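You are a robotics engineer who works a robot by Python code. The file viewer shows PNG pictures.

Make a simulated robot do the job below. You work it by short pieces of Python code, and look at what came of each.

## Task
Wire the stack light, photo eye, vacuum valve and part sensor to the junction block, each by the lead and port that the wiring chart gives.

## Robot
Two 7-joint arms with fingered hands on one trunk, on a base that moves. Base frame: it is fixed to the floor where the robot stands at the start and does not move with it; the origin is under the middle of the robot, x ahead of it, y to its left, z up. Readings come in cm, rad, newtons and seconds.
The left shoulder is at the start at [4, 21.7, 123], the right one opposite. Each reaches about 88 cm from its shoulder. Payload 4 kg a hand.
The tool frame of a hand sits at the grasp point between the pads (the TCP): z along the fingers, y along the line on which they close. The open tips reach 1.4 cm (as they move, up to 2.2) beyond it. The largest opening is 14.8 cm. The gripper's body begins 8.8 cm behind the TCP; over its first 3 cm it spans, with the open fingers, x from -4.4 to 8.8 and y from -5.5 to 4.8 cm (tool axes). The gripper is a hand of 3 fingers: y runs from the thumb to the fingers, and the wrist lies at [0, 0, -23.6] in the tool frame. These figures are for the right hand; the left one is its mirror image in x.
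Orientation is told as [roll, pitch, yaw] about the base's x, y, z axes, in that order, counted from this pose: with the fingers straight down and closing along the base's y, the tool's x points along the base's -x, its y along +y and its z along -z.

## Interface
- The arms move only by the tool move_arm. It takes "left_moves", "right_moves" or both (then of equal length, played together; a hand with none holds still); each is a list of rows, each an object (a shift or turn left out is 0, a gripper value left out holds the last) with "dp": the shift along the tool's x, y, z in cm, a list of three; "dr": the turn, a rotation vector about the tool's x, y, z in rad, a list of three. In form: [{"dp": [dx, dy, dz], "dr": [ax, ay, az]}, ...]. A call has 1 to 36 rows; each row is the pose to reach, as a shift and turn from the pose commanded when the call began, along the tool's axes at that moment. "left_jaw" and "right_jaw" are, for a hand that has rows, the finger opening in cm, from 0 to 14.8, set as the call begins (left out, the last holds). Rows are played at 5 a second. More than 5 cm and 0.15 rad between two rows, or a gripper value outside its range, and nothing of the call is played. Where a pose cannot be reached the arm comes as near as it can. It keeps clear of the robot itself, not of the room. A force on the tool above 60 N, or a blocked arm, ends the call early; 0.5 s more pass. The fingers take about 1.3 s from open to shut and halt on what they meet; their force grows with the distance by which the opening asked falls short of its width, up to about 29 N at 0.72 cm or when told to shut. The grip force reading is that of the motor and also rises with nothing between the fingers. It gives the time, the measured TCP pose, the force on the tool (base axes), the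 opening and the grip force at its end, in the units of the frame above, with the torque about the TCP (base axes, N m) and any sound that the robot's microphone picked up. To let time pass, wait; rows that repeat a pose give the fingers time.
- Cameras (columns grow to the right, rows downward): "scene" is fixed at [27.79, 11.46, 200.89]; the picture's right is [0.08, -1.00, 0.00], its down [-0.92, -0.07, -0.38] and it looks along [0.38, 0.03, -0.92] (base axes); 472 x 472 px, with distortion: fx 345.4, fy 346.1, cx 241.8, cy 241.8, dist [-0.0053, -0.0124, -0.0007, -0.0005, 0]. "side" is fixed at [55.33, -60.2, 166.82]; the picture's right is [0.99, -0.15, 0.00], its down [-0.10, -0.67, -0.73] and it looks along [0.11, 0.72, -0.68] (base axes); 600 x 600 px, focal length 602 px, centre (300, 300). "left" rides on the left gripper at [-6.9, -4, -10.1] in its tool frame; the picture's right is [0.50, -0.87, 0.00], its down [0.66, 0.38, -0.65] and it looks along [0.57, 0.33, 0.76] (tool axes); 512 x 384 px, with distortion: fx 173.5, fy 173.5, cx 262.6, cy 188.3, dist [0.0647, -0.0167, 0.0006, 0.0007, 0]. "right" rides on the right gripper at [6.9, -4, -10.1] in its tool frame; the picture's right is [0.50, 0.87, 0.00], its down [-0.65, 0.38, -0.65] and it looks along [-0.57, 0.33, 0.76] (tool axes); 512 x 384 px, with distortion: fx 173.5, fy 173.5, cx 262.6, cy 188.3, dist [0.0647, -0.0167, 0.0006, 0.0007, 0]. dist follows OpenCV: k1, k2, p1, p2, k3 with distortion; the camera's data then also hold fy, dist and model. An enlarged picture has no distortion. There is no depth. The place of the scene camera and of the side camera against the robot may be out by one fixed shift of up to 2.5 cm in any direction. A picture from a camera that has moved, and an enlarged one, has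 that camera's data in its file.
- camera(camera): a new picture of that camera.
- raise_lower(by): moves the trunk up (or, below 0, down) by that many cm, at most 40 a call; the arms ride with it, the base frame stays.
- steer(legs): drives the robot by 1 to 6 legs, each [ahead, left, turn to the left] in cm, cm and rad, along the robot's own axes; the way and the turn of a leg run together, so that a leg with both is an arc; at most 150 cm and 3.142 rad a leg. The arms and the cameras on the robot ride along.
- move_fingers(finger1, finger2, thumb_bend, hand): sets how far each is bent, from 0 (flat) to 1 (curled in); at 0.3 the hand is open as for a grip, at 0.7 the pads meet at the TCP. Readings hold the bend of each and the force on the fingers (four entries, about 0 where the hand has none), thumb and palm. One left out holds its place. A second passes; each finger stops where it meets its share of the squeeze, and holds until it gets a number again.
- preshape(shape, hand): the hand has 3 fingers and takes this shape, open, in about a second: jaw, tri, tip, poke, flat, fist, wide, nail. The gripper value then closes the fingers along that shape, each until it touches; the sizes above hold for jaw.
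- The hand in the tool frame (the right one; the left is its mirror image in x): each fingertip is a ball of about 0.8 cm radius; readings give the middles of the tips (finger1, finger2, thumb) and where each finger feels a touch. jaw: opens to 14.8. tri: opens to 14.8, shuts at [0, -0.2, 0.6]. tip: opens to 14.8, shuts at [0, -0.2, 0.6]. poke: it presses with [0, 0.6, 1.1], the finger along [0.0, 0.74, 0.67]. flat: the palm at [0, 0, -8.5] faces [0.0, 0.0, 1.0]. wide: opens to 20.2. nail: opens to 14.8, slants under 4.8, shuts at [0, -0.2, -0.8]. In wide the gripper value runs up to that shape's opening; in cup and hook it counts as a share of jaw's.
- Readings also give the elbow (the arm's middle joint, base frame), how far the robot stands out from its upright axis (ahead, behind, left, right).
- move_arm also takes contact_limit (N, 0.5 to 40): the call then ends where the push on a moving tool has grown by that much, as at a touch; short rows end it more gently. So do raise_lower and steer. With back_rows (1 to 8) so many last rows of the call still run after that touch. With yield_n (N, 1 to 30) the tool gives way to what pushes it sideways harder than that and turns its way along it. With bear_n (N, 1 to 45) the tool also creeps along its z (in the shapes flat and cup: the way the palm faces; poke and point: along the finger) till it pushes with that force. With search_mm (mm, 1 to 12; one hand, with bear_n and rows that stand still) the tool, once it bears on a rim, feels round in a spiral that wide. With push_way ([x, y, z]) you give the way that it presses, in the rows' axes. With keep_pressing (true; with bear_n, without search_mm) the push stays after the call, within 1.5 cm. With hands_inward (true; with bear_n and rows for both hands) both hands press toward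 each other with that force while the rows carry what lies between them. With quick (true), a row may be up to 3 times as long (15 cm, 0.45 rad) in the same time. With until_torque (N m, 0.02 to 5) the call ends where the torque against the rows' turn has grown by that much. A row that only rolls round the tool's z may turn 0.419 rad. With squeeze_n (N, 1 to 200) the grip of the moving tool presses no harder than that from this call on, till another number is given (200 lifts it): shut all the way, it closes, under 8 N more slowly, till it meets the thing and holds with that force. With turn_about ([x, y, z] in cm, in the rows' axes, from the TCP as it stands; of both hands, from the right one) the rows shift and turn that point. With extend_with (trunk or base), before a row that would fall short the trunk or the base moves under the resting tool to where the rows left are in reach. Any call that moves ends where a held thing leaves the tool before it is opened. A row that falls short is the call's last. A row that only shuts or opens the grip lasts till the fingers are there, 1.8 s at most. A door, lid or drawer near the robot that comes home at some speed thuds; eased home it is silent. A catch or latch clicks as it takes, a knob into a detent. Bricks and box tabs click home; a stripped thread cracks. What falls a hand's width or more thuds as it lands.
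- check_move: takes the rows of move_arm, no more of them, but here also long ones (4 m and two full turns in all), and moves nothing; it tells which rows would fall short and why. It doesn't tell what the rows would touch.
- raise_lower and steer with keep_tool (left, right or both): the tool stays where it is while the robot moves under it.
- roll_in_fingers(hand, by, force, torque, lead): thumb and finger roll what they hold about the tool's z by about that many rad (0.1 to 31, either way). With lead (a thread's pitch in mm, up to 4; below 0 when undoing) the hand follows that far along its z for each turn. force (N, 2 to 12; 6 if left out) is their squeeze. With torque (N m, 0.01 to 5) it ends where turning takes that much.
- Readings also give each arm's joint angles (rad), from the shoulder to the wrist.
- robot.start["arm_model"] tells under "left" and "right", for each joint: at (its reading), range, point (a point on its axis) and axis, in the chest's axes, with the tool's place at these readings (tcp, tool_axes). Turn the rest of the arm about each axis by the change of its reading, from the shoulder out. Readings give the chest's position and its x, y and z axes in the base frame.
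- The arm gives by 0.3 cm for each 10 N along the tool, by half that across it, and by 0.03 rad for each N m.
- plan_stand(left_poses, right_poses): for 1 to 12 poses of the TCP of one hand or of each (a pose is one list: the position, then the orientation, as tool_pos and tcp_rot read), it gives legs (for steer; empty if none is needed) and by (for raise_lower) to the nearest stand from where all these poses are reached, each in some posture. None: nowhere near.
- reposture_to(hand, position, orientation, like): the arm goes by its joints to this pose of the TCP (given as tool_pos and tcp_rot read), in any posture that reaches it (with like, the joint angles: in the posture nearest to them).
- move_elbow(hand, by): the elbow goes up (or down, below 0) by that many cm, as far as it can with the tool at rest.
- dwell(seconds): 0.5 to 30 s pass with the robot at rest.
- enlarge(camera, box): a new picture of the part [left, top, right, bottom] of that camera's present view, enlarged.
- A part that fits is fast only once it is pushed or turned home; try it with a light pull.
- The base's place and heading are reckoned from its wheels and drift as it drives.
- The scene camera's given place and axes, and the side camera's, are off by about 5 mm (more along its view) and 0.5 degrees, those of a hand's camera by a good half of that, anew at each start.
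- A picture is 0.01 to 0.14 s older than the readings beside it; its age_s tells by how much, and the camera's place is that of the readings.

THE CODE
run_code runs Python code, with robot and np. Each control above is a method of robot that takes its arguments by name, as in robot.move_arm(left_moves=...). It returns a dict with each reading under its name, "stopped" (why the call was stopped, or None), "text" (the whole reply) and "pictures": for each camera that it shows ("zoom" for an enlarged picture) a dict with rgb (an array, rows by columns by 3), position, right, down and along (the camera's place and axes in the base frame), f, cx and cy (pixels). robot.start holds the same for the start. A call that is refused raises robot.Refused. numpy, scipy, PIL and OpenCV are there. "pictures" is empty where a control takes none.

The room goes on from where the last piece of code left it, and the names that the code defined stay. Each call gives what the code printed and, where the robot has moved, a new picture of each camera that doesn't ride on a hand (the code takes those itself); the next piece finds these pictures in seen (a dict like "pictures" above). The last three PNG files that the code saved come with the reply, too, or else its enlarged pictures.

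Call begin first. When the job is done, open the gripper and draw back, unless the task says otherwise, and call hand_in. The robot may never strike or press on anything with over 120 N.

Request:
begin()

```text
The code runs in /workdir/runs/start0.
clock: 0.0
left_tool_pos: [40.7, 38.91, 114.42]
left_tcp_rot: [-0.001, 0.001, 0.001]
left_force: [0.8, 0.1, -1.2]
left_ft_torque: [-0.01, -0.02, 0.0]
left_grip_width: 14.81
left_grasp_force: 0.0
left_shape: jaw
left_bend: [0.3, 0.3, 0.3]
left_finger forces: [0.0, 0.1, 0.1, 0.1, 0.0, 0.0]
left_fingertips: [[-7.07, 4.07, 0.63], [7.07, 4.08, 0.6], [-0.03, -8.2, 0.59]]
left_joint angles: [-0.387, 2.217, 0.403, 1.899, -1.492, 1.588, -1.524]
left_elbow: [15.29, 50.08, 143.24]
right_tool_pos: [41.18, -33.74, 114.84]
right_tcp_rot: [0.0, 0.002, 0.0]
right_force: [0.3, 0.1, 0.3]
right_ft_torque: [0.01, -0.02, -0.01]
right_grip_width: 14.8
right_grasp_force: 0.1
right_shape: jaw
right_bend: [0.3, 0.3, 0.3]
right_finger forces: [0.0, 0.1, 0.0, 0.1, 0.0, 0.0]
right_fingertips: [[7.13, 4.11, 0.59], [-7.07, 4.07, 0.59], [0.02, -8.21, 0.62]]
right_joint angles: [1.876, 1.089, -1.44, 1.944, -2.203, 2.414, 1.562]
right_elbow: [22.29, -52.55, 129.48]
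trunk travel left (down, up): [-40.0, 10.6]
robot x, y, heading: [-0.22, -0.38, 0.001]
stands out: [50.2, 27.6, 58.2, 59.7]
chest position: [0.42, -0.05, 122.96]
chest axes: [[1.0, 0.0, -0.0035], [0.0, 1.0, 0.0], [0.0035, 0.0, 1.0]]
at 0 s; pictures: scene, side
```

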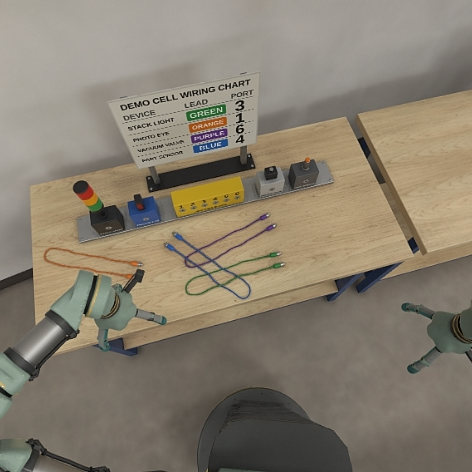

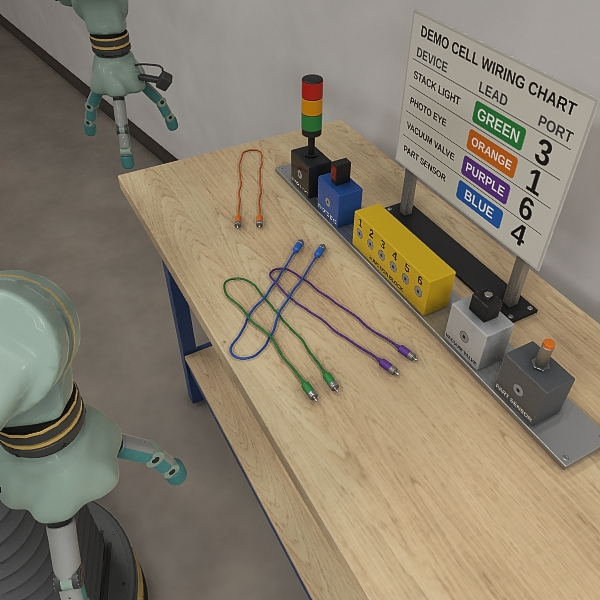

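```python
from PIL import Image
import cv2
def save(p,name):
    Image.fromarray(p['rgb']).save(name)
print(robot.start.keys())
print(robot.start['arm_model'])
r=robot.enlarge(camera='side',box=[270,130,470,330]); print(r['text']); save(r['pictures']['zoom'],'a.png')
r=robot.enlarge(camera='side',box=[400,270,600,470]); save(r['pictures']['zoom'],'b.png')
r=robot.enlarge(camera='side',box=[210,210,430,430]); save(r['pictures']['zoom'],'c.png')
print({k:v for k,v in r['pictures']['zoom'].items() if k!='rgb'})
```

```text
dict_keys(['stopped', 'text', 'clock', 'left_tool_pos', 'left_tcp_rot', 'left_force', 'left_ft_torque', 'left_grip_width', 'left_grasp_force', 'left_shape', 'left_bend', 'left_finger forces', 'left_fingertips', 'left_joint angles', 'left_elbow', 'right_tool_pos', 'right_tcp_rot', 'right_force', 'right_ft_torque', 'right_grip_width', 'right_grasp_force', 'right_shape', 'right_bend', 'right_finger forces', 'right_fingertips', 'right_joint angles', 'right_elbow', 'trunk travel left (down, up)', 'robot x, y, heading', 'stands out', 'chest position', 'chest axes', 'pictures', 'arm_model'])
{'left': {'at': [-0.38816, 2.21692, 0.40247, 1.89874, -1.49173, 1.58755, -1.5235], 'range': [[-1.15192, 2.96706], [-0.40143, 2.56563], [-2.56563, 2.56563], [0.03491, 2.51327], [-2.86234, 2.86234], [-2.86234, 2.86234], [-3.00197, 3.00197]], 'point': [[3.57, 14.64, 0.1], [3.57, 21.65, 0.1], [6.04, 30.4, 6.21], [14.74, 50.1, 20.32], [23.84, 47.87, 19.79], [39.81, 38.8, 15.4], [39.85, 38.8, 9.9]], 'axis': [[0.0, -1.0, 0.0], [0.9269, 0.0, -0.3752], [-0.2259, -0.7984, -0.5582], [0.0874, 0.5541, -0.8279], [-0.8457, 0.4804, 0.2322], [0.0373, 0.865, 0.5004], [-0.0063, 0.0001, 1.0]], 'slides': [False, False, False, False, False, False, False], 'tcp': [39.96, 38.8, -8.17], 'tool_axes':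 [[-1.0, -0.0005, -0.0063], [-0.0005, 1.0, -0.0001], [0.0063, -0.0001, -1.0]]}, 'right': {'at': [1.8764, 1.08926, -1.4392, 1.94499, -2.20278, 2.41431, 1.56224], 'range': [[-1.15192, 2.96706], [-0.40143, 2.56563], [-2.56563, 2.56563], [0.03491, 2.51327], [-2.86234, 2.86234], [-2.86234, 2.86234], [-3.00197, 3.00197]], 'point': [[3.57, -14.65, 0.09], [3.57, -21.66, 0.09], [8.4, -31.37, 1.64], [22.08, -52.65, 6.42], [29.35, -47.95, 10.03], [40.32, -33.76, 15.95], [40.35, -33.75, 10.45]], 'axis': [[0.0, -1.0, 0.0], [0.3042, 0.0, -0.9526], [0.4412, -0.8863, 0.1408], [-0.4123, -0.0608, 0.909], [0.5807, 0.7513, 0.3136], [0.0108, 0.866, -0.4999], [0.006, 0.0003, -1.0]], 'slides': [False, False, False, False, False, False, False], 'tcp': [40.46, -33.75, -7.61], 'tool_axes': [[-1.0, 0.0004, -0.006], [0.0004, 1.0, 0.0003], [0.006, 0.0003, -1.0]]}}
3.00 times; it has an f, cx and cy of its own
{'position': array([ 55.33, -60.2 , 166.82]), 'right': array([ 0.989 , -0.1481,  0.    ]), 'down': array([-0.1008, -0.6735, -0.7323]), 'along': array([ 0.1084,  0.7242, -0.681 ]), 'f': 1643.2, 'cx': 245.5, 'cy': 245.5, 'age_s': 0.105}
at 0 s; pictures: a.png, b.png, c.png
```

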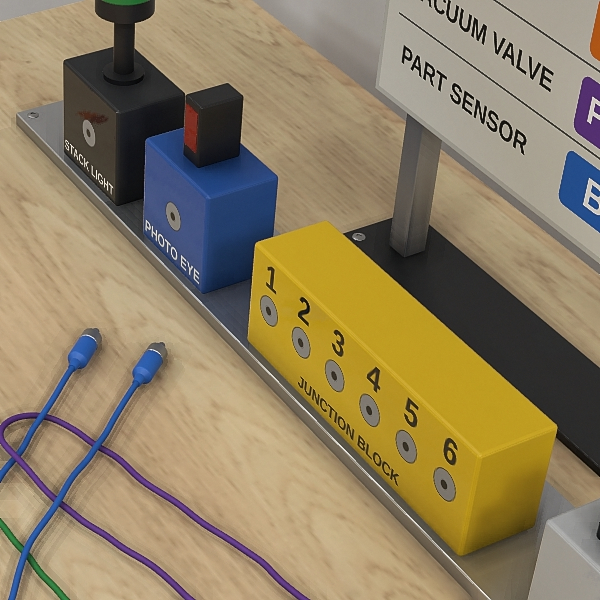

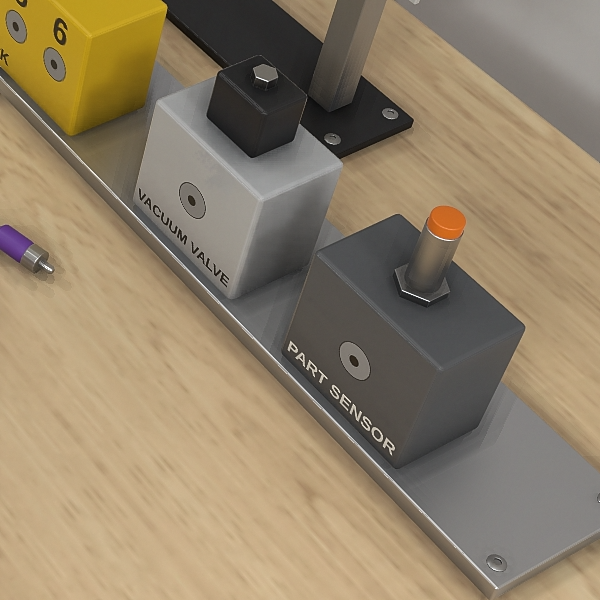

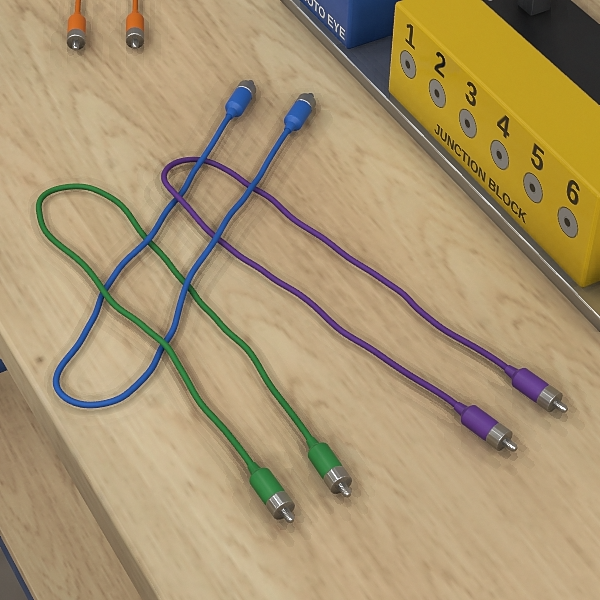

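```python
Z={}
def zoom(cam,box,name):
    r=robot.enlarge(camera=cam,box=box); p=r['pictures']['zoom']; save(p,name+'.png'); Z[name]=p; return p
p=zoom('scene',[60,150,200,290],'s1')
p=zoom('scene',[160,140,300,280],'s2')
p=zoom('scene',[100,60,280,240],'s3')
print(p['rgb'].shape)
print({k:v for k,v in robot.start['pictures']['scene'].items() if k!='rgb'})
```

```text
(472, 472, 3)
{'position': array([ 27.79,  11.46, 200.89]), 'right': array([ 0.0763, -0.9971,  0.    ]), 'down': array([-0.9209, -0.0705, -0.3833]), 'along': array([ 0.3822,  0.0293, -0.9236]), 'f': 345.4, 'cx': 241.8, 'cy': 241.8, 'fy': 346.1, 'dist': array([-0.0053, -0.0124, -0.0007, -0.0005,  0.    ]), 'model': 'radial', 'age_s': 0.136}
at 0 s; pictures: s1.png, s2.png, s3.png
```

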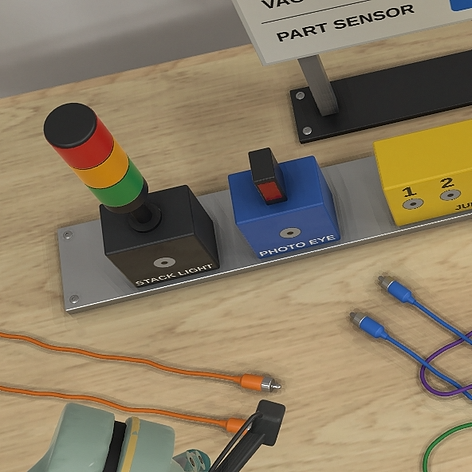

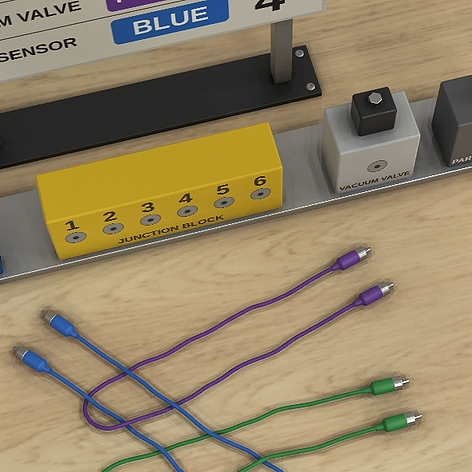

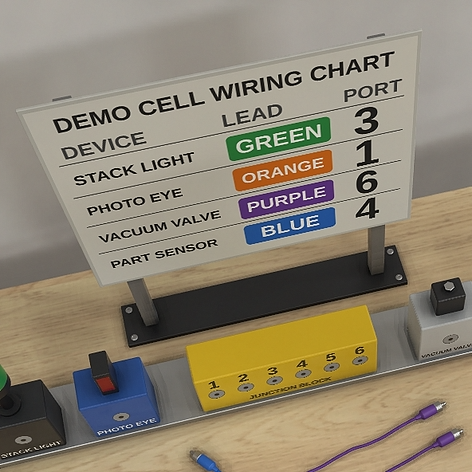

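```python
np.set_printoptions(precision=2,suppress=True,linewidth=160)
def ray(p,u,v):
    if p.get('dist') is not None and np.any(np.array(p['dist'])!=0):
        K=np.array([[p['f'],0,p['cx']],[0,p.get('fy',p['f']),p['cy']],[0,0,1.]])
        x,y=cv2.undistortPoints(np.array([[[u,v]]],float),K,np.array(p['dist'],float))[0,0]
    else:
        x=(u-p['cx'])/p['f']; y=(v-p['cy'])/p.get('fy',p['f'])
    d=np.array(p['along'])+x*np.array(p['right'])+y*np.array(p['down'])
    return np.array(p['position'],float),d/np.linalg.norm(d)
def proj(p,X):
    d=np.array(X,float)-p['position']
    c=np.array([d@p['right'],d@p['down'],d@p['along']])
    K=np.array([[p['f'],0,p['cx']],[0,p.get('fy',p['f']),p['cy']],[0,0,1.]])
    dist=np.array(p['dist'],float) if p.get('dist') is not None else np.zeros(5)
    return cv2.projectPoints(c[None],np.zeros(3),np.zeros(3),K,dist)[0].ravel()
def tri(*obs):
    A=np.zeros((3,3));b=np.zeros(3);rs=[]
    for p,u,v in obs:
        o,d=ray(p,u,v);M=np.eye(3)-np.outer(d,d);A+=M;b+=M@o;rs.append((o,M))
    X=np.linalg.solve(A,b)
    return X,[round(float(np.linalg.norm(M@(X-o))),2) for o,M in rs]
def onz(p,u,v,z):
    o,d=ray(p,u,v);return o+d*(z-o[2])/d[2]
a=zoom('side',[270,130,470,330],'a');b=zoom('side',[400,270,600,470],'b');c=zoom('side',[210,210,430,430],'c')
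s1,s2=Z['s1'],Z['s2']
pts={'stack':((a,89,133),(s1,164,263)),'photo':((a,173,215),(s1,290,233)),
'p1':((a,269,311),(s2,76,238)),'p2':((a,301,342),(s2,113,229)),'p3':((a,335,375),(s2,150,219)),'p4':((a,370,410),(s2,187,211)),'p5':((a,406,446),(s2,224,202)),'p6':((a,444,484),(s2,260,194)),
'vac':((b,192,200),(s2,377,166)),
'gtipA':((c,293,520),(s2,421,416)),'gtipB':((c,350,494),(s2,410,382)),'ptipA':((c,515,449),(s2,395,284)),'ptipB':((c,566,410),(s2,372,249)),
'gbackA':((c,256,472),(s2,380,428)),'gbackB':((c,314,446),(s2,371,390)),
'b1':((c,236,110),(s2,38,365)),'b2':((c,293,123),(s2,68,330)),
'jb_tl':((a,257,242),(s2,44,219)),'jb_tr':((a,484,455),(s2,283,167)),'jb_br':((a,464,556),(s2,285,210)),
}
for k,v in pts.items(): print(k,*tri(*v))
```

```text
stack [73.65 60.89 93.02] [0.32, 0.32]
photo [77.99 48.66 93.1 ] [0.3, 0.3]
p1 [82.4  36.51 92.88] [0.28, 0.28]
p2 [83.74 32.8  92.89] [0.27, 0.27]
p3 [85.17 29.08 92.88] [0.31, 0.31]
p4 [86.5  25.32 92.81] [0.28, 0.28]
p5 [87.82 21.53 92.86] [0.3, 0.3]
p6 [89.15 17.82 92.77] [0.27, 0.27]
vac [93.56  5.6  92.73] [0.27, 0.27]
gtipA [67.34 -0.46 87.94] [0.22, 0.22]
gtipB [70.99  0.82 88.09] [0.15, 0.15]
ptipA [81.92  2.78 88.15] [0.27, 0.27]
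ptipB [85.97  5.43 88.12] [0.24, 0.24]
gbackA [65.77  3.66 87.76] [0.25, 0.25]
gbackB [69.61  4.79 88.25] [0.28, 0.28]
b1 [69.83 39.51 87.74] [0.37, 0.37]
b2 [73.87 36.9  88.04] [0.37, 0.37]
jb_tl [82.01 39.05 96.97] [0.46, 0.46]
jb_tr [90.22 15.49 96.95] [0.18, 0.18]
jb_br [89.93 15.2  88.83] [0.0, 0.0]
at 0 s; pictures: a.png, b.png, c.png
```

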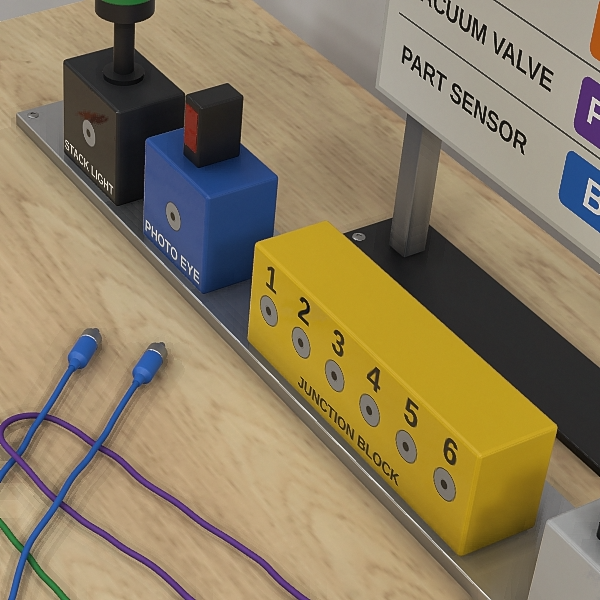

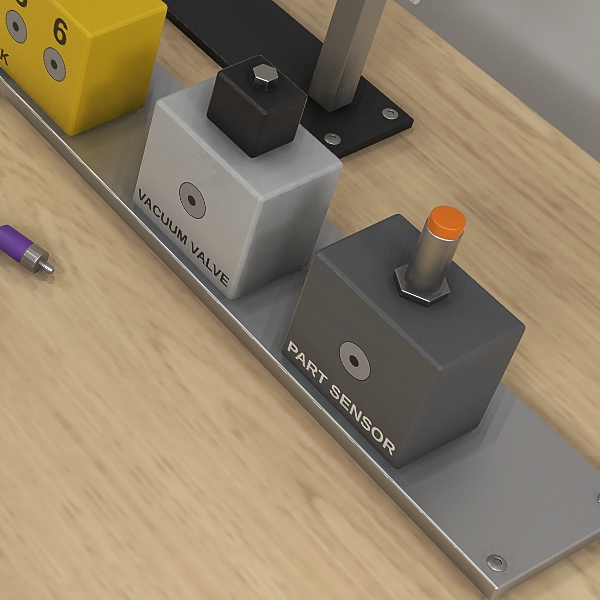

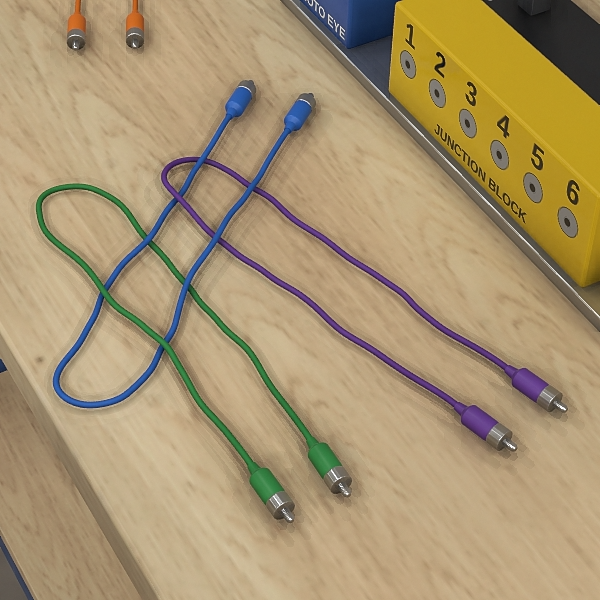

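```python
sc=robot.start['pictures']['scene'];sd=robot.start['pictures']['side']
th=0.347;n=np.array([np.cos(th),np.sin(th),0]);u=np.array([-np.sin(th),np.cos(th),0])
def B(X): return np.array([X@n,X@u,X[2]])
for nm,(p,x,y) in dict(fr=(sc,412,256),br=(sc,346,117),bl=(sc,30,186),fl=(sd,118,176),fe=(sd,341,600),bl2=(sd,343,121)).items():
    X=onz(p,x,y,87.3);print(nm,X,B(X))
for k,v in pts.items(): print(k,B(tri(*v)[0]))
print('sens',B(onz(b,354,360,92.8)))
for nm,(p,x,y) in dict(o1=(sd,237,222),o2=(sd,259,222),oend=(sd,251,150),bend=(sd,236,357),gend=(sd,224,285),pend=(sd,270,273)).items():
    X=onz(p,x,y,87.8);print(nm,X,B(X))
print('stacktop',B(tri((s1,70,124),(sd,313,79))[0]))
print('chart bl',B(tri((s1,267,63),(sd,396,160))[0]))
print('chart tl',B(tri((sc,106,101),(sd,414,11))[0]))
p=zoom('side',[220,250,320,350],'a')
p=zoom('scene',[170,230,260,320],'b')
p=zoom('side',[300,350,360,410],'c')
```

```text
fr [ 73.96 -44.93  87.3 ] [ 54.28 -67.4   87.3 ]
br [134.51 -24.22  87.3 ] [118.25 -68.52  87.3 ]
bl [91.59 97.66 87.3 ] [119.34  60.7   87.3 ]
fl [29.9  75.89 87.3 ] [53.92 61.2  87.3 ]
fe [ 64.88 -31.39  87.3 ] [ 50.33 -51.59  87.3 ]
bl2 [91.18 96.58 87.3 ] [118.59  59.82  87.3 ]
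stack [89.97 32.21 93.02]
photo [89.89 19.23 93.1 ]
p1 [89.9   6.31 92.88]
p2 [89.91  2.37 92.89]
p3 [89.98 -1.62 92.88]
p4 [89.95 -5.6  92.81]
p5 [89.9  -9.62 92.86]
p6 [ 89.9  -13.56  92.77]
vac [ 89.89 -26.56  92.73]
gtipA [ 63.18 -23.33  87.94]
gtipB [ 67.04 -23.37  88.09]
ptipA [ 77.99 -25.24  88.15]
ptipB [ 82.69 -24.13  88.12]
gbackA [ 63.09 -18.93  87.76]
gbackB [ 67.09 -19.17  88.25]
b1 [79.11 13.41 87.74]
b2 [82.02  9.58 88.04]
jb_tl [90.4   8.83 96.97]
jb_tr [ 90.11 -16.12  96.95]
jb_br [ 89.74 -16.29  88.83]
sens [ 89.45 -39.6   92.8 ]
o1 [57.76 51.26 87.8 ] [71.75 28.57 87.8 ]
o2 [62.63 50.54 87.8 ] [76.08 26.22 87.8 ]
oend [63.74 83.03 87.8 ] [88.18 56.41 87.8 ]
bend [54.68 11.02 87.8 ] [55.17 -8.23 87.8 ]
gend [53.68 30.37 87.8 ] [60.81 10.31 87.8 ]
pend [63.09 32.67 87.8 ] [70.44  9.26 87.8 ]
stacktop [ 93.    32.04 115.02]
chart bl [105.73  17.17 100.15]
chart tl [105.99  17.53 130.66]
at 0 s; pictures: a.png, b.png, c.png
```

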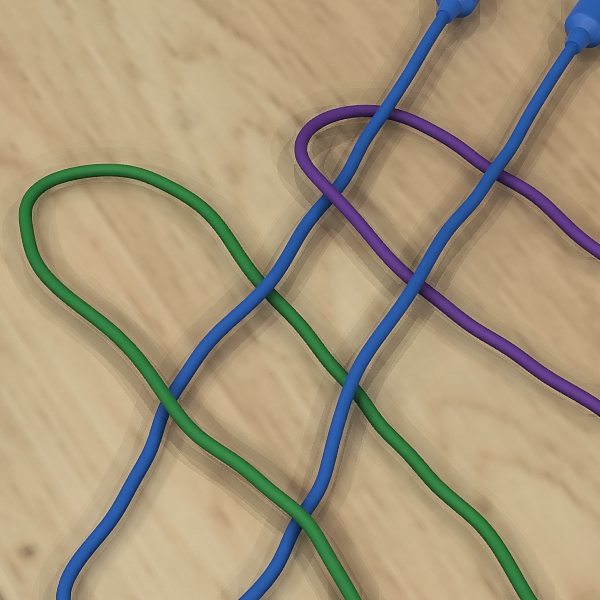

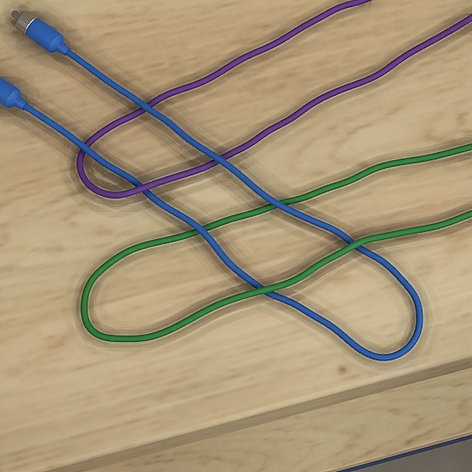

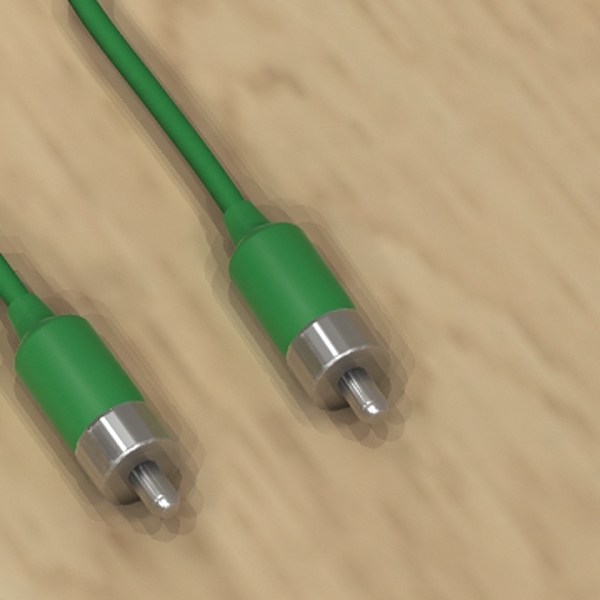

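```python
still=[{"dp":[0,0,0]}]*8
ims=[]
for sh in ['jaw','tri','tip','nail']:
    robot.preshape(shape=sh,hand='left')
    for w in [4.0,3.0,1.6,1.0]:
        r=robot.move_arm(left_moves=still,left_jaw=w)
        print(sh,w,r['left_grip_width'],r['left_fingertips'],r['left_bend'])
        if w==1.6:
            im1=robot.camera(camera='left')['pictures']['left']['rgb']
            im2=robot.enlarge(camera='side',box=[60,50,190,180])['pictures']['zoom']['rgb']
            ims.append(np.hstack([im1,cv2.resize(im2,(384,384))]))
Image.fromarray(np.vstack(ims[:2])).save('a.png');Image.fromarray(np.vstack(ims[2:])).save('b.png')
print(r['text'])
```

```text
jaw 4.0 3.87 [[-2.31, 1.43, 0.62], [2.44, 1.38, 0.64], [0.02, -2.75, 0.61]] [0.59, 0.6, 0.6]
jaw 3.0 3.02 [[-1.86, 1.15, 0.66], [1.89, 1.03, 0.61], [-0.02, -2.28, 0.66]] [0.62, 0.62, 0.61]
jaw 1.6 1.55 [[-1.36, 0.75, 0.55], [1.3, 0.66, 0.53], [0.0, -1.57, 0.66]] [0.66, 0.66, 0.66]
jaw 1.0 0.91 [[-1.14, 0.61, 0.62], [1.07, 0.55, 0.61], [-0.01, -1.24, 0.6]] [0.67, 0.67, 0.67]
tri 4.0 4.0 [[-2.46, 1.35, 0.68], [2.42, 1.41, 0.6], [-0.03, -2.85, 0.61]] [0.59, 0.59, 0.59]
tri 3.0 3.01 [[-1.91, 1.14, 0.57], [1.94, 1.09, 0.56], [0.02, -2.31, 0.65]] [0.62, 0.62, 0.61]
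tri 1.6 1.56 [[-1.31, 0.79, 0.59], [1.35, 0.74, 0.57], [0.01, -1.64, 0.59]] [0.66, 0.66, 0.66]
tri 1.0 1.01 [[-1.15, 0.64, 0.53], [1.16, 0.68, 0.61], [0.03, -1.28, 0.6]] [0.67, 0.67, 0.67]
tip 4.0 4.06 [[-2.36, 1.23, 0.5], [2.33, 1.41, 0.59], [0.01, -2.81, 0.55]] [0.6, 0.59, 0.59]
tip 3.0 2.97 [[-1.99, 1.09, 0.46], [1.95, 1.12, 0.54], [0.02, -2.21, 0.6]] [0.62, 0.62, 0.62]
tip 1.6 1.57 [[-1.43, 0.83, 0.61], [1.38, 0.83, 0.55], [0.01, -1.54, 0.65]] [0.66, 0.66, 0.66]
tip 1.0 0.98 [[-1.16, 0.68, 0.6], [1.12, 0.56, 0.6], [-0.03, -1.27, 0.62]] [0.68, 0.68, 0.68]
nail 4.0 3.89 [[-2.38, 1.42, -0.8], [2.4, 1.4, -0.88], [0.02, -2.8, -0.84]] [0.63, 0.64, 0.51]
nail 3.0 2.95 [[-2.05, 1.07, -0.84], [2.03, 1.11, -0.81], [-0.04, -2.29, -0.86]] [0.67, 0.67, 0.55]
nail 1.6 1.55 [[-1.32, 0.74, -0.82], [1.45, 0.74, -0.79], [-0.01, -1.57, -0.86]] [0.71, 0.71, 0.59]
nail 1.0 1.05 [[-1.12, 0.62, -0.94], [1.11, 0.51, -0.94], [0.05, -1.32, -0.83]] [0.73, 0.72, 0.61]
clock: 45.5
left_tool_pos: [40.58, 38.67, 114.4]
left_tcp_rot: [-0.001, 0.003, 0.001]
left_force: [0.0, -0.5, 0.1]
left_mean force: [0.07, -0.01, -0.1]
left_ft_torque: [0.0, -0.02, -0.01]
left_grip_width: 1.05
left_grasp_force: 0.0
left_shape: nail
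left_bend: [0.73, 0.72, 0.61]
left_finger forces: [0.1, 0.0, 0.0, 0.1, 0.0, 0.0]
left_fingertips: [[-1.12, 0.62, -0.94], [1.11, 0.51, -0.94], [0.05, -1.32, -0.83]]
left_joint angles: [-0.382, 2.217, 0.401, 1.901, -1.491, 1.592, -1.525]
left_elbow: [14.98, 49.89, 143.22]
right_tool_pos: [41.21, -33.75, 114.82]
right_tcp_rot: [0.0, 0.002, 0.0]
right_force: [-0.6, 0.6, -0.1]
right_mean force: [-0.13, 0.0, 0.04]
right_ft_torque: [0.0, 0.0, -0.01]
right_grip_width: 14.8
right_grasp_force: 0.0
right_shape: jaw
right_bend: [0.3, 0.3, 0.3]
right_finger forces: [0.0, 0.1, 0.0, 0.0, 0.0, 0.1]
right_fingertips: [[7.13, 4.11, 0.59], [-7.07, 4.07, 0.59], [0.02, -8.21, 0.62]]
right_joint angles: [1.876, 1.089, -1.44, 1.943, -2.203, 2.414, 1.56]
right_elbow: [22.47, -52.54, 128.99]
left joints allow a turn about the tool's z of: [1.396, -4.712]
trunk travel left (down, up): [-40.0, 10.6]
robot x, y, heading: [-0.22, -0.38, 0.001]
stands out: [50.1, 27.6, 58.2, 59.7]
chest position: [0.42, -0.04, 122.96]
chest axes: [[1.0, 0.0, -0.0035], [0.0, 1.0, 0.0], [0.0035, 0.0, 1.0]]
at 46 s; pictures: scene, side, a.png, b.png
```

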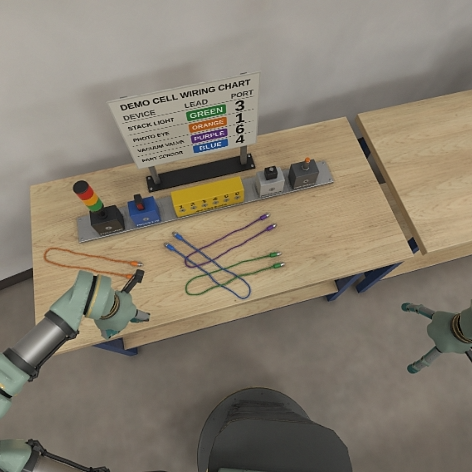

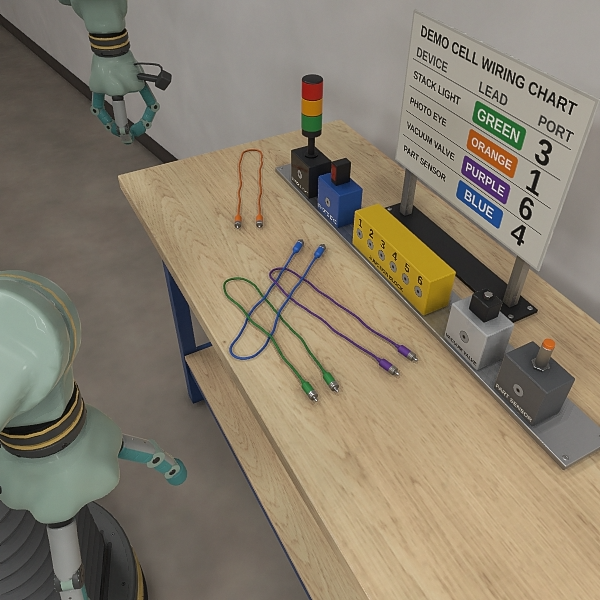

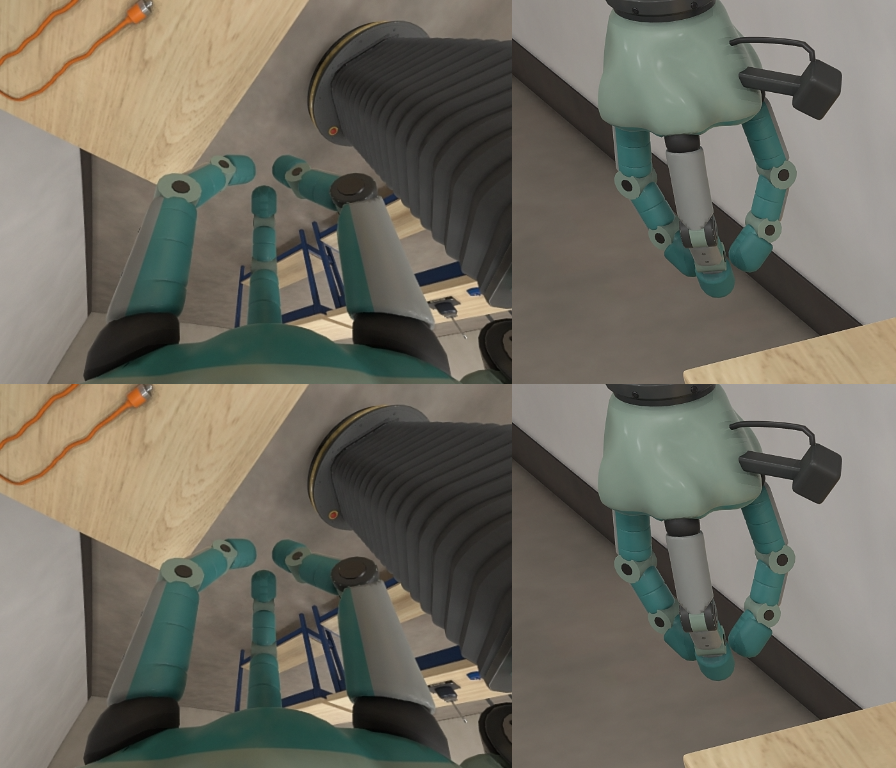

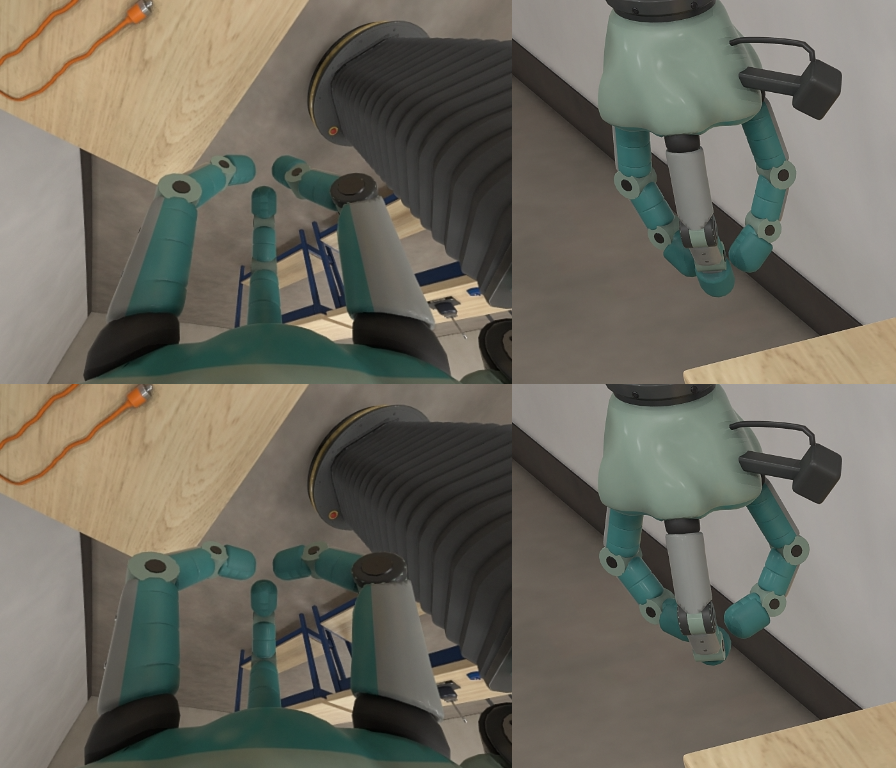

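```python
robot.preshape(shape='jaw',hand='left')
ims=[]
for b2 in [0.5,0.6,0.7,0.75,0.8,0.85,0.9,1.0]:
    r=robot.move_fingers(finger1=0.58,thumb_bend=0.58,finger2=b2,hand='left')
    print(b2,r['left_fingertips'],r['left_bend'],r['left_finger forces'])
    if b2 in (0.75,0.8,0.9,1.0):
        im1=robot.camera(camera='left')['pictures']['left']['rgb']
        im2=robot.enlarge(camera='side',box=[60,50,190,180])['pictures']['zoom']['rgb']
        ims.append(np.hstack([im1,cv2.resize(im2,(384,384))]))
for b1 in [0.6,0.62,0.64,0.66,0.68]:
    r=robot.move_fingers(finger1=b1,thumb_bend=b1,hand='left')
    print(b1,r['left_fingertips'],r['left_bend'],r['left_finger forces'])
Image.fromarray(np.vstack(ims[:2])).save('a.png');Image.fromarray(np.vstack(ims[2:])).save('b.png')
print(r['text'])
```

```text
0.5 [[-2.97, 1.63, 0.64], [4.08, 2.35, 0.64], [0.02, -3.22, 0.74]] [0.56, 0.49, 0.58] [0.0, 0.0, 0.0, 0.0, 0.0, 0.0]
0.6 [[-2.82, 1.62, 0.63], [2.32, 1.31, 0.58], [0.01, -3.2, 0.6]] [0.57, 0.6, 0.57] [0.0, 0.0, 0.1, 0.1, 0.0, 0.0]
0.7 [[-2.82, 1.62, 0.63], [0.87, 0.44, 0.62], [0.01, -3.2, 0.6]] [0.57, 0.69, 0.57] [0.0, 0.0, 0.1, 0.0, 0.0, 0.0]
0.75 [[-2.82, 1.62, 0.63], [-0.14, -0.05, -0.04], [0.01, -3.2, 0.6]] [0.57, 0.75, 0.57] [0.0, 0.0, 0.0, 0.0, 0.0, 0.0]
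0.8 [[-2.82, 1.62, 0.63], [-0.75, -0.34, -0.89], [0.01, -3.2, 0.6]] [0.57, 0.8, 0.57] [0.1, 0.1, 0.0, 0.1, 0.0, 0.1]
0.85 [[-2.82, 1.62, 0.63], [-1.21, -0.68, -1.73], [-0.08, -2.92, 0.39]] [0.57, 0.85, 0.58] [0.1, 0.0, 0.1, 0.1, 0.0, 0.0]
0.9 [[-2.82, 1.62, 0.63], [-1.53, -0.91, -2.63], [-0.02, -2.4, -0.12]] [0.57, 0.9, 0.59] [0.1, 0.0, 0.1, 0.0, 0.0, 0.0]
1.0 [[-2.82, 1.62, 0.63], [-1.84, -1.16, -4.43], [0.06, -2.28, -0.07]] [0.57, 0.99, 0.59] [0.0, 0.1, 0.0, 0.1, 0.0, 0.0]
0.6 [[-2.31, 1.26, 0.65], [-1.73, -1.05, -4.59], [-0.05, -1.82, -0.1]] [0.6, 1.0, 0.61] [0.1, 0.0, 0.0, 0.0, 0.0, 0.1]
0.62 [[-1.92, 1.12, 0.57], [-1.73, -1.05, -4.59], [-0.04, -1.5, -0.06]] [0.62, 1.0, 0.63] [0.0, 0.0, 0.0, 0.0, 0.1, 0.0]
0.64 [[-1.63, 0.84, 0.61], [-1.73, -1.05, -4.59], [0.08, -1.16, -0.13]] [0.64, 1.0, 0.65] [0.0, 0.0, 0.0, 0.0, 0.1, 0.0]
0.66 [[-1.42, 0.68, 0.65], [-1.73, -1.05, -4.59], [-0.05, -0.87, -0.04]] [0.66, 1.0, 0.67] [0.0, 0.0, 0.0, 0.1, 0.1, 0.0]
0.68 [[-1.02, 0.61, 0.62], [-1.73, -1.05, -4.59], [0.06, -0.54, -0.01]] [0.68, 1.0, 0.69] [0.0, 0.0, 0.1, 0.1, 0.0, 0.0]
clock: 59.2
left_tool_pos: [40.58, 38.67, 114.4]
left_tcp_rot: [-0.001, 0.003, 0.001]
left_force: [0.0, 0.5, -0.9]
left_mean force: [-0.02, 0.08, 0.06]
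left_ft_torque: [-0.03, 0.0, 0.03]
left_grip_width: 0.11
left_grasp_force: 0.1
left_shape: fingers
left_bend: [0.68, 1.0, 0.69]
left_finger forces: [0.0, 0.0, 0.1, 0.1, 0.0, 0.0]
left_fingertips: [[-1.02, 0.61, 0.62], [-1.73, -1.05, -4.59], [0.06, -0.54, -0.01]]
left_joint angles: [-0.382, 2.217, 0.401, 1.901, -1.491, 1.592, -1.525]
left_elbow: [14.98, 49.89, 143.22]
right_tool_pos: [41.21, -33.75, 114.82]
right_tcp_rot: [0.0, 0.002, 0.0]
right_force: [0.2, -0.5, 0.2]
right_mean force: [-0.3, 0.13, 0.1]
right_ft_torque: [0.02, 0.01, 0.0]
right_grip_width: 14.8
right_grasp_force: 0.1
right_shape: jaw
right_bend: [0.3, 0.3, 0.3]
right_finger forces: [0.0, 0.1, 0.0, 0.0, 0.1, 0.1]
right_fingertips: [[7.13, 4.11, 0.59], [-7.07, 4.07, 0.59], [0.02, -8.21, 0.62]]
right_joint angles: [1.876, 1.089, -1.44, 1.943, -2.203, 2.414, 1.56]
right_elbow: [22.47, -52.54, 128.99]
trunk travel left (down, up): [-40.0, 10.6]
robot x, y, heading: [-0.22, -0.38, 0.001]
stands out: [50.1, 27.6, 58.2, 59.7]
chest position: [0.42, -0.04, 122.96]
chest axes: [[1.0, 0.0, -0.0035], [0.0, 1.0, 0.0], [0.0035, 0.0, 1.0]]
at 59 s; pictures: scene, side, a.png, b.png
```

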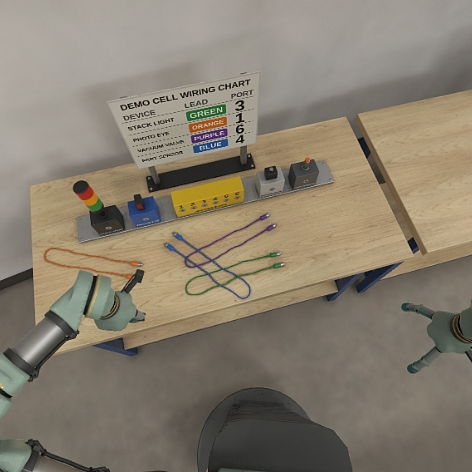

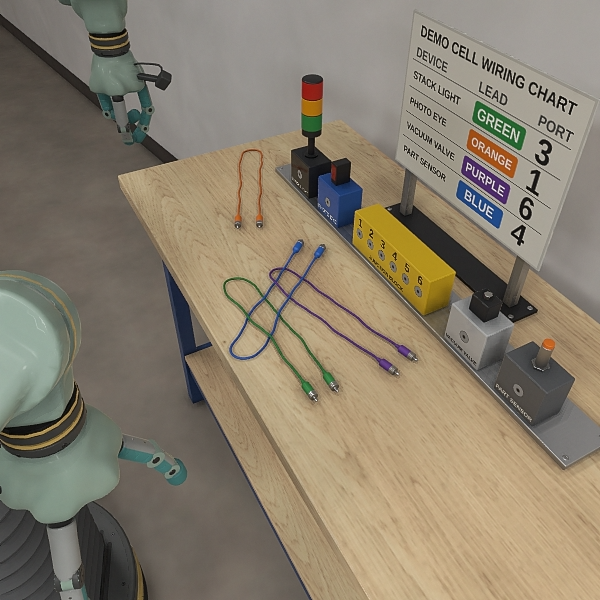

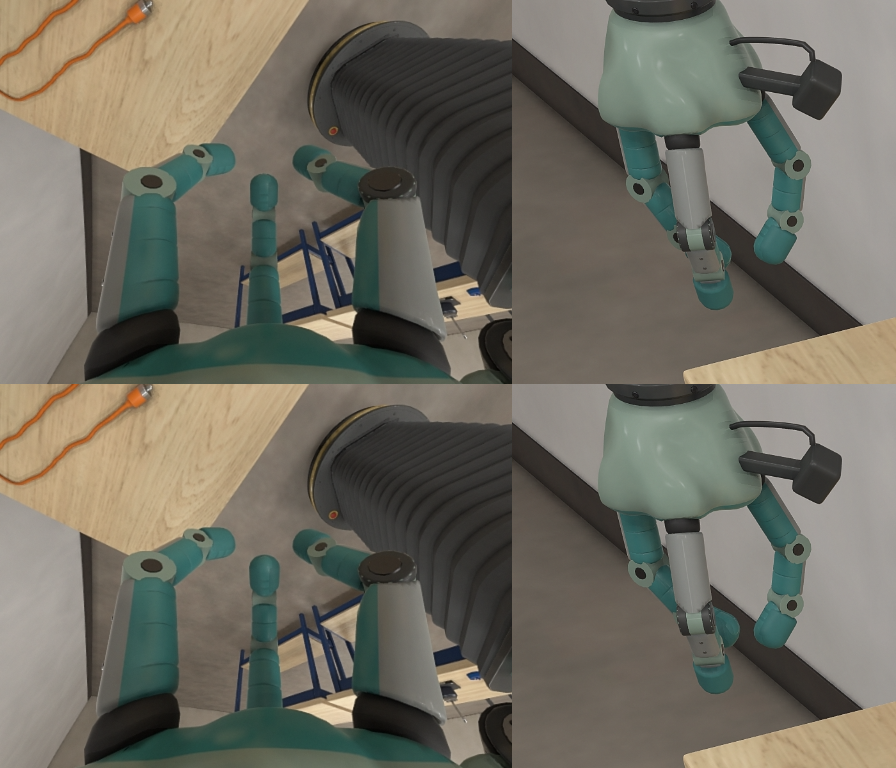

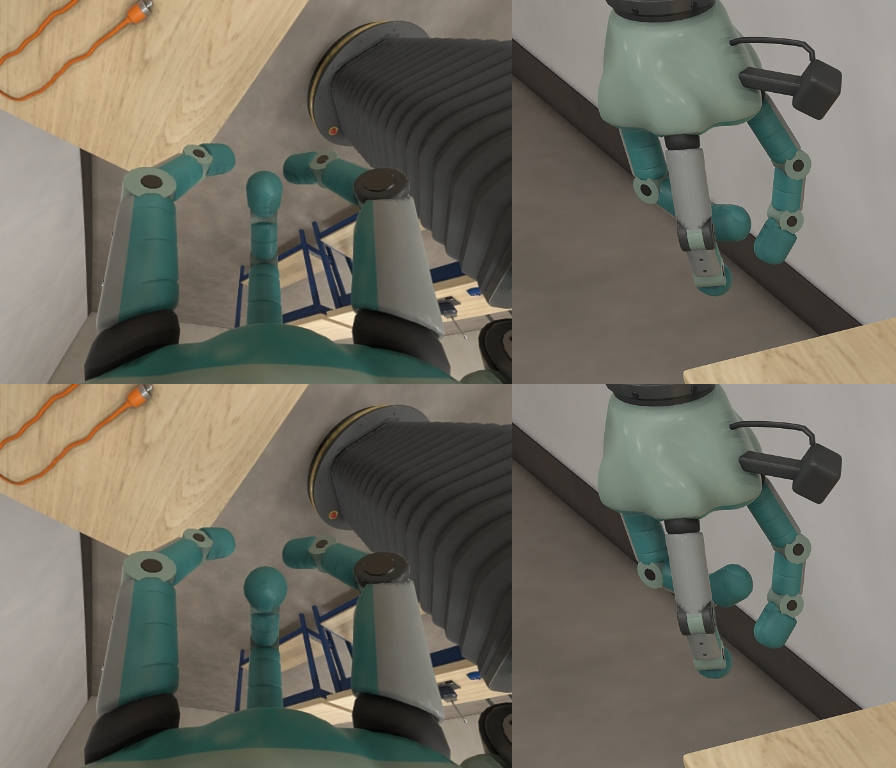

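```python
robot.preshape(shape='jaw',hand='left')
ims=[]
r=robot.move_fingers(finger1=0.55,finger2=0.55,hand='left')
for b2 in [0.7,0.8,0.9,1.0]:
    r=robot.move_fingers(thumb_bend=b2,hand='left')
    print(b2,r['left_fingertips'],r['left_bend'],r['left_finger forces'])
for b1 in [0.58,0.6,0.62,0.64,0.66,0.68,0.70]:
    r=robot.move_fingers(finger1=b1,finger2=b1,hand='left')
    print(b1,r['left_fingertips'],r['left_bend'],r['left_finger forces'],r['left_grip_width'])
    if b1 in (0.58,0.64):
        im1=robot.camera(camera='left')['pictures']['left']['rgb']
        im2=robot.enlarge(camera='side',box=[60,50,190,180])['pictures']['zoom']['rgb']
        ims.append(np.hstack([im1,cv2.resize(im2,(384,384))]))
Image.fromarray(np.vstack(ims[:2])).save('a.png')
r=robot.move_fingers(finger1=0.58,finger2=0.58,hand='left')
```

```text
0.7 [[-3.08, 1.82, 0.56], [3.15, 1.84, 0.6], [-0.02, -0.91, 0.62]] [0.55, 0.55, 0.69] [0.1, 0.1, 0.0, 0.1, 0.0, 0.0]
0.8 [[-3.08, 1.82, 0.56], [3.15, 1.84, 0.6], [0.02, 1.07, -1.21]] [0.55, 0.55, 0.84] [0.0, 0.0, 0.0, 0.0, 0.1, 0.0]
0.9 [[-3.08, 1.82, 0.56], [3.15, 1.84, 0.6], [-0.06, 2.07, -2.27]] [0.55, 0.55, 0.91] [0.0, 0.0, 0.0, 0.0, 0.1, 0.1]
1.0 [[-3.08, 1.82, 0.56], [3.15, 1.84, 0.6], [0.05, 2.86, -3.83]] [0.55, 0.55, 1.0] [0.0, 0.0, 0.1, 0.1, 0.0, 0.1]
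0.58 [[-2.81, 1.6, 0.6], [2.88, 1.66, 0.65], [0.05, 2.86, -3.83]] [0.57, 0.57, 1.0] [0.0, 0.1, 0.1, 0.0, 0.0, 0.0] 3.86
0.6 [[-2.27, 1.35, 0.61], [2.3, 1.31, 0.6], [0.05, 2.86, -3.83]] [0.6, 0.6, 1.0] [0.1, 0.1, 0.1, 0.0, 0.0, 0.0] 3.72
0.62 [[-1.97, 1.14, 0.64], [1.99, 1.22, 0.6], [0.04, 2.87, -3.78]] [0.62, 0.62, 1.0] [0.1, 0.0, 0.0, 0.0, 0.0, 0.1] 3.65
0.64 [[-1.7, 0.98, 0.63], [1.76, 1.03, 0.63], [0.04, 2.91, -3.8]] [0.64, 0.64, 1.0] [0.0, 0.1, 0.1, 0.1, 0.0, 0.0] 3.62
0.66 [[-1.32, 0.74, 0.67], [1.38, 0.79, 0.63], [0.04, 2.91, -3.8]] [0.66, 0.66, 1.0] [0.1, 0.0, 0.0, 0.0, 0.0, 0.1] 3.58
0.68 [[-0.98, 0.65, 0.61], [1.04, 0.61, 0.62], [0.03, 2.87, -3.99]] [0.68, 0.68, 1.0] [0.1, 0.1, 0.0, 0.0, 0.0, 0.0] 3.7
0.7 [[-0.78, 0.34, 0.6], [0.69, 0.4, 0.56], [0.05, 2.68, -3.79]] [0.7, 0.7, 1.0] [0.0, 0.0, 0.1, 0.0, 0.1, 0.0] 3.57
at 75 s; pictures: scene, side, a.png
```

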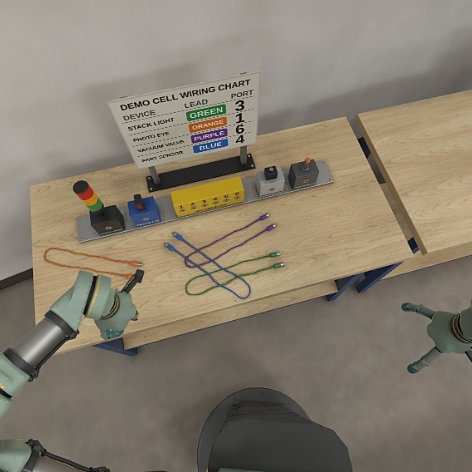

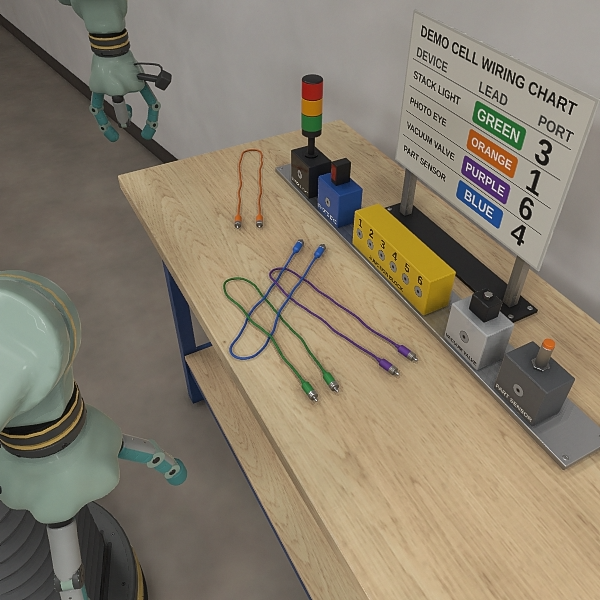

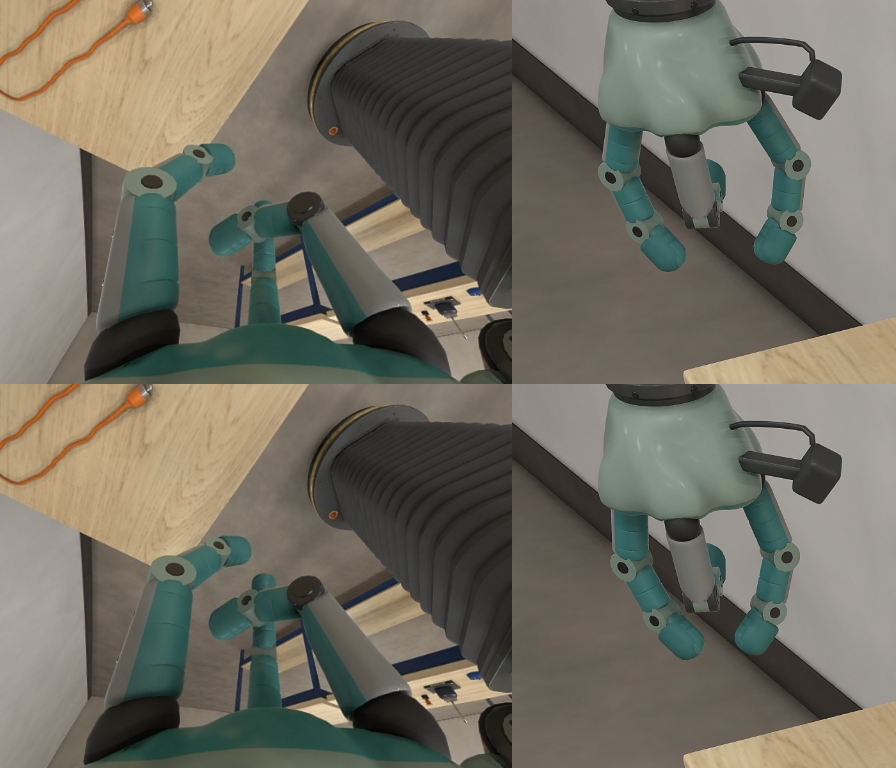

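```python
from scipy.spatial.transform import Rotation as Rot
R0=np.diag([-1.,1,-1])
S={'r':r}
def upd(r):
    S['r']=r; return r
def pose(h,r=None):
    r=r or S['r']
    return np.array(r[h+'_tool_pos'],float),Rot.from_euler('xyz',r[h+'_tcp_rot']).as_matrix()@R0
def rpy(R): return Rot.from_matrix(R@R0).as_euler('xyz')
def rows_to(h,P,R,step=2.5,astep=0.1,minrows=1,start=None):
    p0,Ra=pose(h)
    if start is None: ps,Rs=p0,Ra
    else: ps,Rs=start
    rv=Rot.from_matrix(Rs.T@R).as_rotvec()
    N=max(minrows,int(np.ceil(np.linalg.norm(P-ps)/step)),int(np.ceil(np.linalg.norm(rv)/astep)))
    out=[]
    for i in range(1,N+1):
        s=i/N
        Pi=ps+(P-ps)*s;Ri=Rs@Rot.from_rotvec(rv*s).as_matrix()
        out.append({'dp':[float(x) for x in Ra.T@(Pi-p0)],'dr':[float(x) for x in Rot.from_matrix(Ra.T@Ri).as_rotvec()]})
    return out
def st(h,r=None):
    r=r or S['r']
    print(h,'pos',r[h+'_tool_pos'],'B',B(np.array(r[h+'_tool_pos'])),'rpy',r[h+'_tcp_rot'],'F',r.get(h+'_mean force',r[h+'_force']),'stop',r['stopped'])
def go(h,P,R=None,step=2.5,astep=0.1,minrows=1,verbose=True,**kw):
    P=np.array(P,float)
    if R is None: R=pose(h)[1]
    for it in range(4):
        rows=rows_to(h,P,R,step,astep,minrows)
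        more=len(rows)>36
        r=upd(robot.move_arm(**{h+'_moves':rows[:36]},**kw))
        if r['stopped'] or not more: break
    p,Ra=pose(h)
    if verbose:
        st(h);print('   err',P-p,round(float(np.linalg.norm(Rot.from_matrix(Ra.T@R).as_rotvec())),3))
    return r
def chk(h,P,R):
    rows=rows_to(h,np.array(P,float),R,step=8,astep=0.3)
    print(robot.check_move(**{h+'_moves':rows})['text'])
def W(nn,uu,z): return nn*n+uu*u+np.array([0,0,z])
UP=np.array([0,0,1.])
def Rgrip(yaw,t):
    p=np.array([np.cos(yaw),np.sin(yaw),0])
    z=-np.cos(t)*UP+np.sin(t)*p; y=-(np.cos(t)*p+np.sin(t)*UP)
    return np.column_stack([np.cross(y,z),y,z])
def cam(h,name=None):
    p=robot.camera(camera=h)['pictures'][h]
    if name: save(p,name+'.png');Z[name]=p
    return p
r=upd(robot.steer(legs=[[0,0,0.346],[21.3,8.3,0]]))
print(r['text'])
```

```text
clock: 78.5
left_tool_pos: [41.77, 65.31, 114.59]
left_tcp_rot: [0.0, 0.0, 0.349]
left_force: [0.4, 0.5, 0.4]
left_ft_torque: [0.04, 0.03, 0.03]
left_grip_width: 3.84
left_grasp_force: 0.0
left_shape: fingers
left_bend: [0.57, 0.57, 1.0]
left_finger forces: [0.0, 0.0, 0.0, 0.0, 0.1, 0.0]
left_fingertips: [[-2.72, 1.59, 0.54], [2.73, 1.56, 0.56], [0.05, 2.68, -3.79]]
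left_joint angles: [-0.38, 2.217, 0.4, 1.902, -1.491, 1.592, -1.525]
left_elbow: [13.97, 67.54, 142.72]
right_tool_pos: [67.16, -2.66, 115.0]
right_tcp_rot: [0.001, -0.001, 0.346]
right_force: [-0.3, -0.6, -0.1]
right_ft_torque: [0.01, -0.01, 0.04]
right_grip_width: 14.8
right_grasp_force: 0.1
right_shape: jaw
right_bend: [0.3, 0.3, 0.3]
right_finger forces: [0.0, 0.0, 0.1, 0.0, 0.1, 0.1]
right_fingertips: [[7.13, 4.11, 0.59], [-7.07, 4.07, 0.59], [0.02, -8.21, 0.62]]
right_joint angles: [1.878, 1.089, -1.44, 1.944, -2.203, 2.416, 1.562]
right_elbow: [56.05, -26.87, 129.14]
trunk travel left (down, up): [-40.0, 10.6]
robot x, y, heading: [16.9, 15.13, 0.35]
stands out: [50.0, 27.6, 58.2, 59.7]
chest position: [17.27, 15.19, 122.91]
chest axes: [[0.9402, 0.3406, -0.0027], [-0.3406, 0.9402, 0.0001], [0.0026, 0.0008, 1.0]]
at 79 s; pictures: scene, side
```

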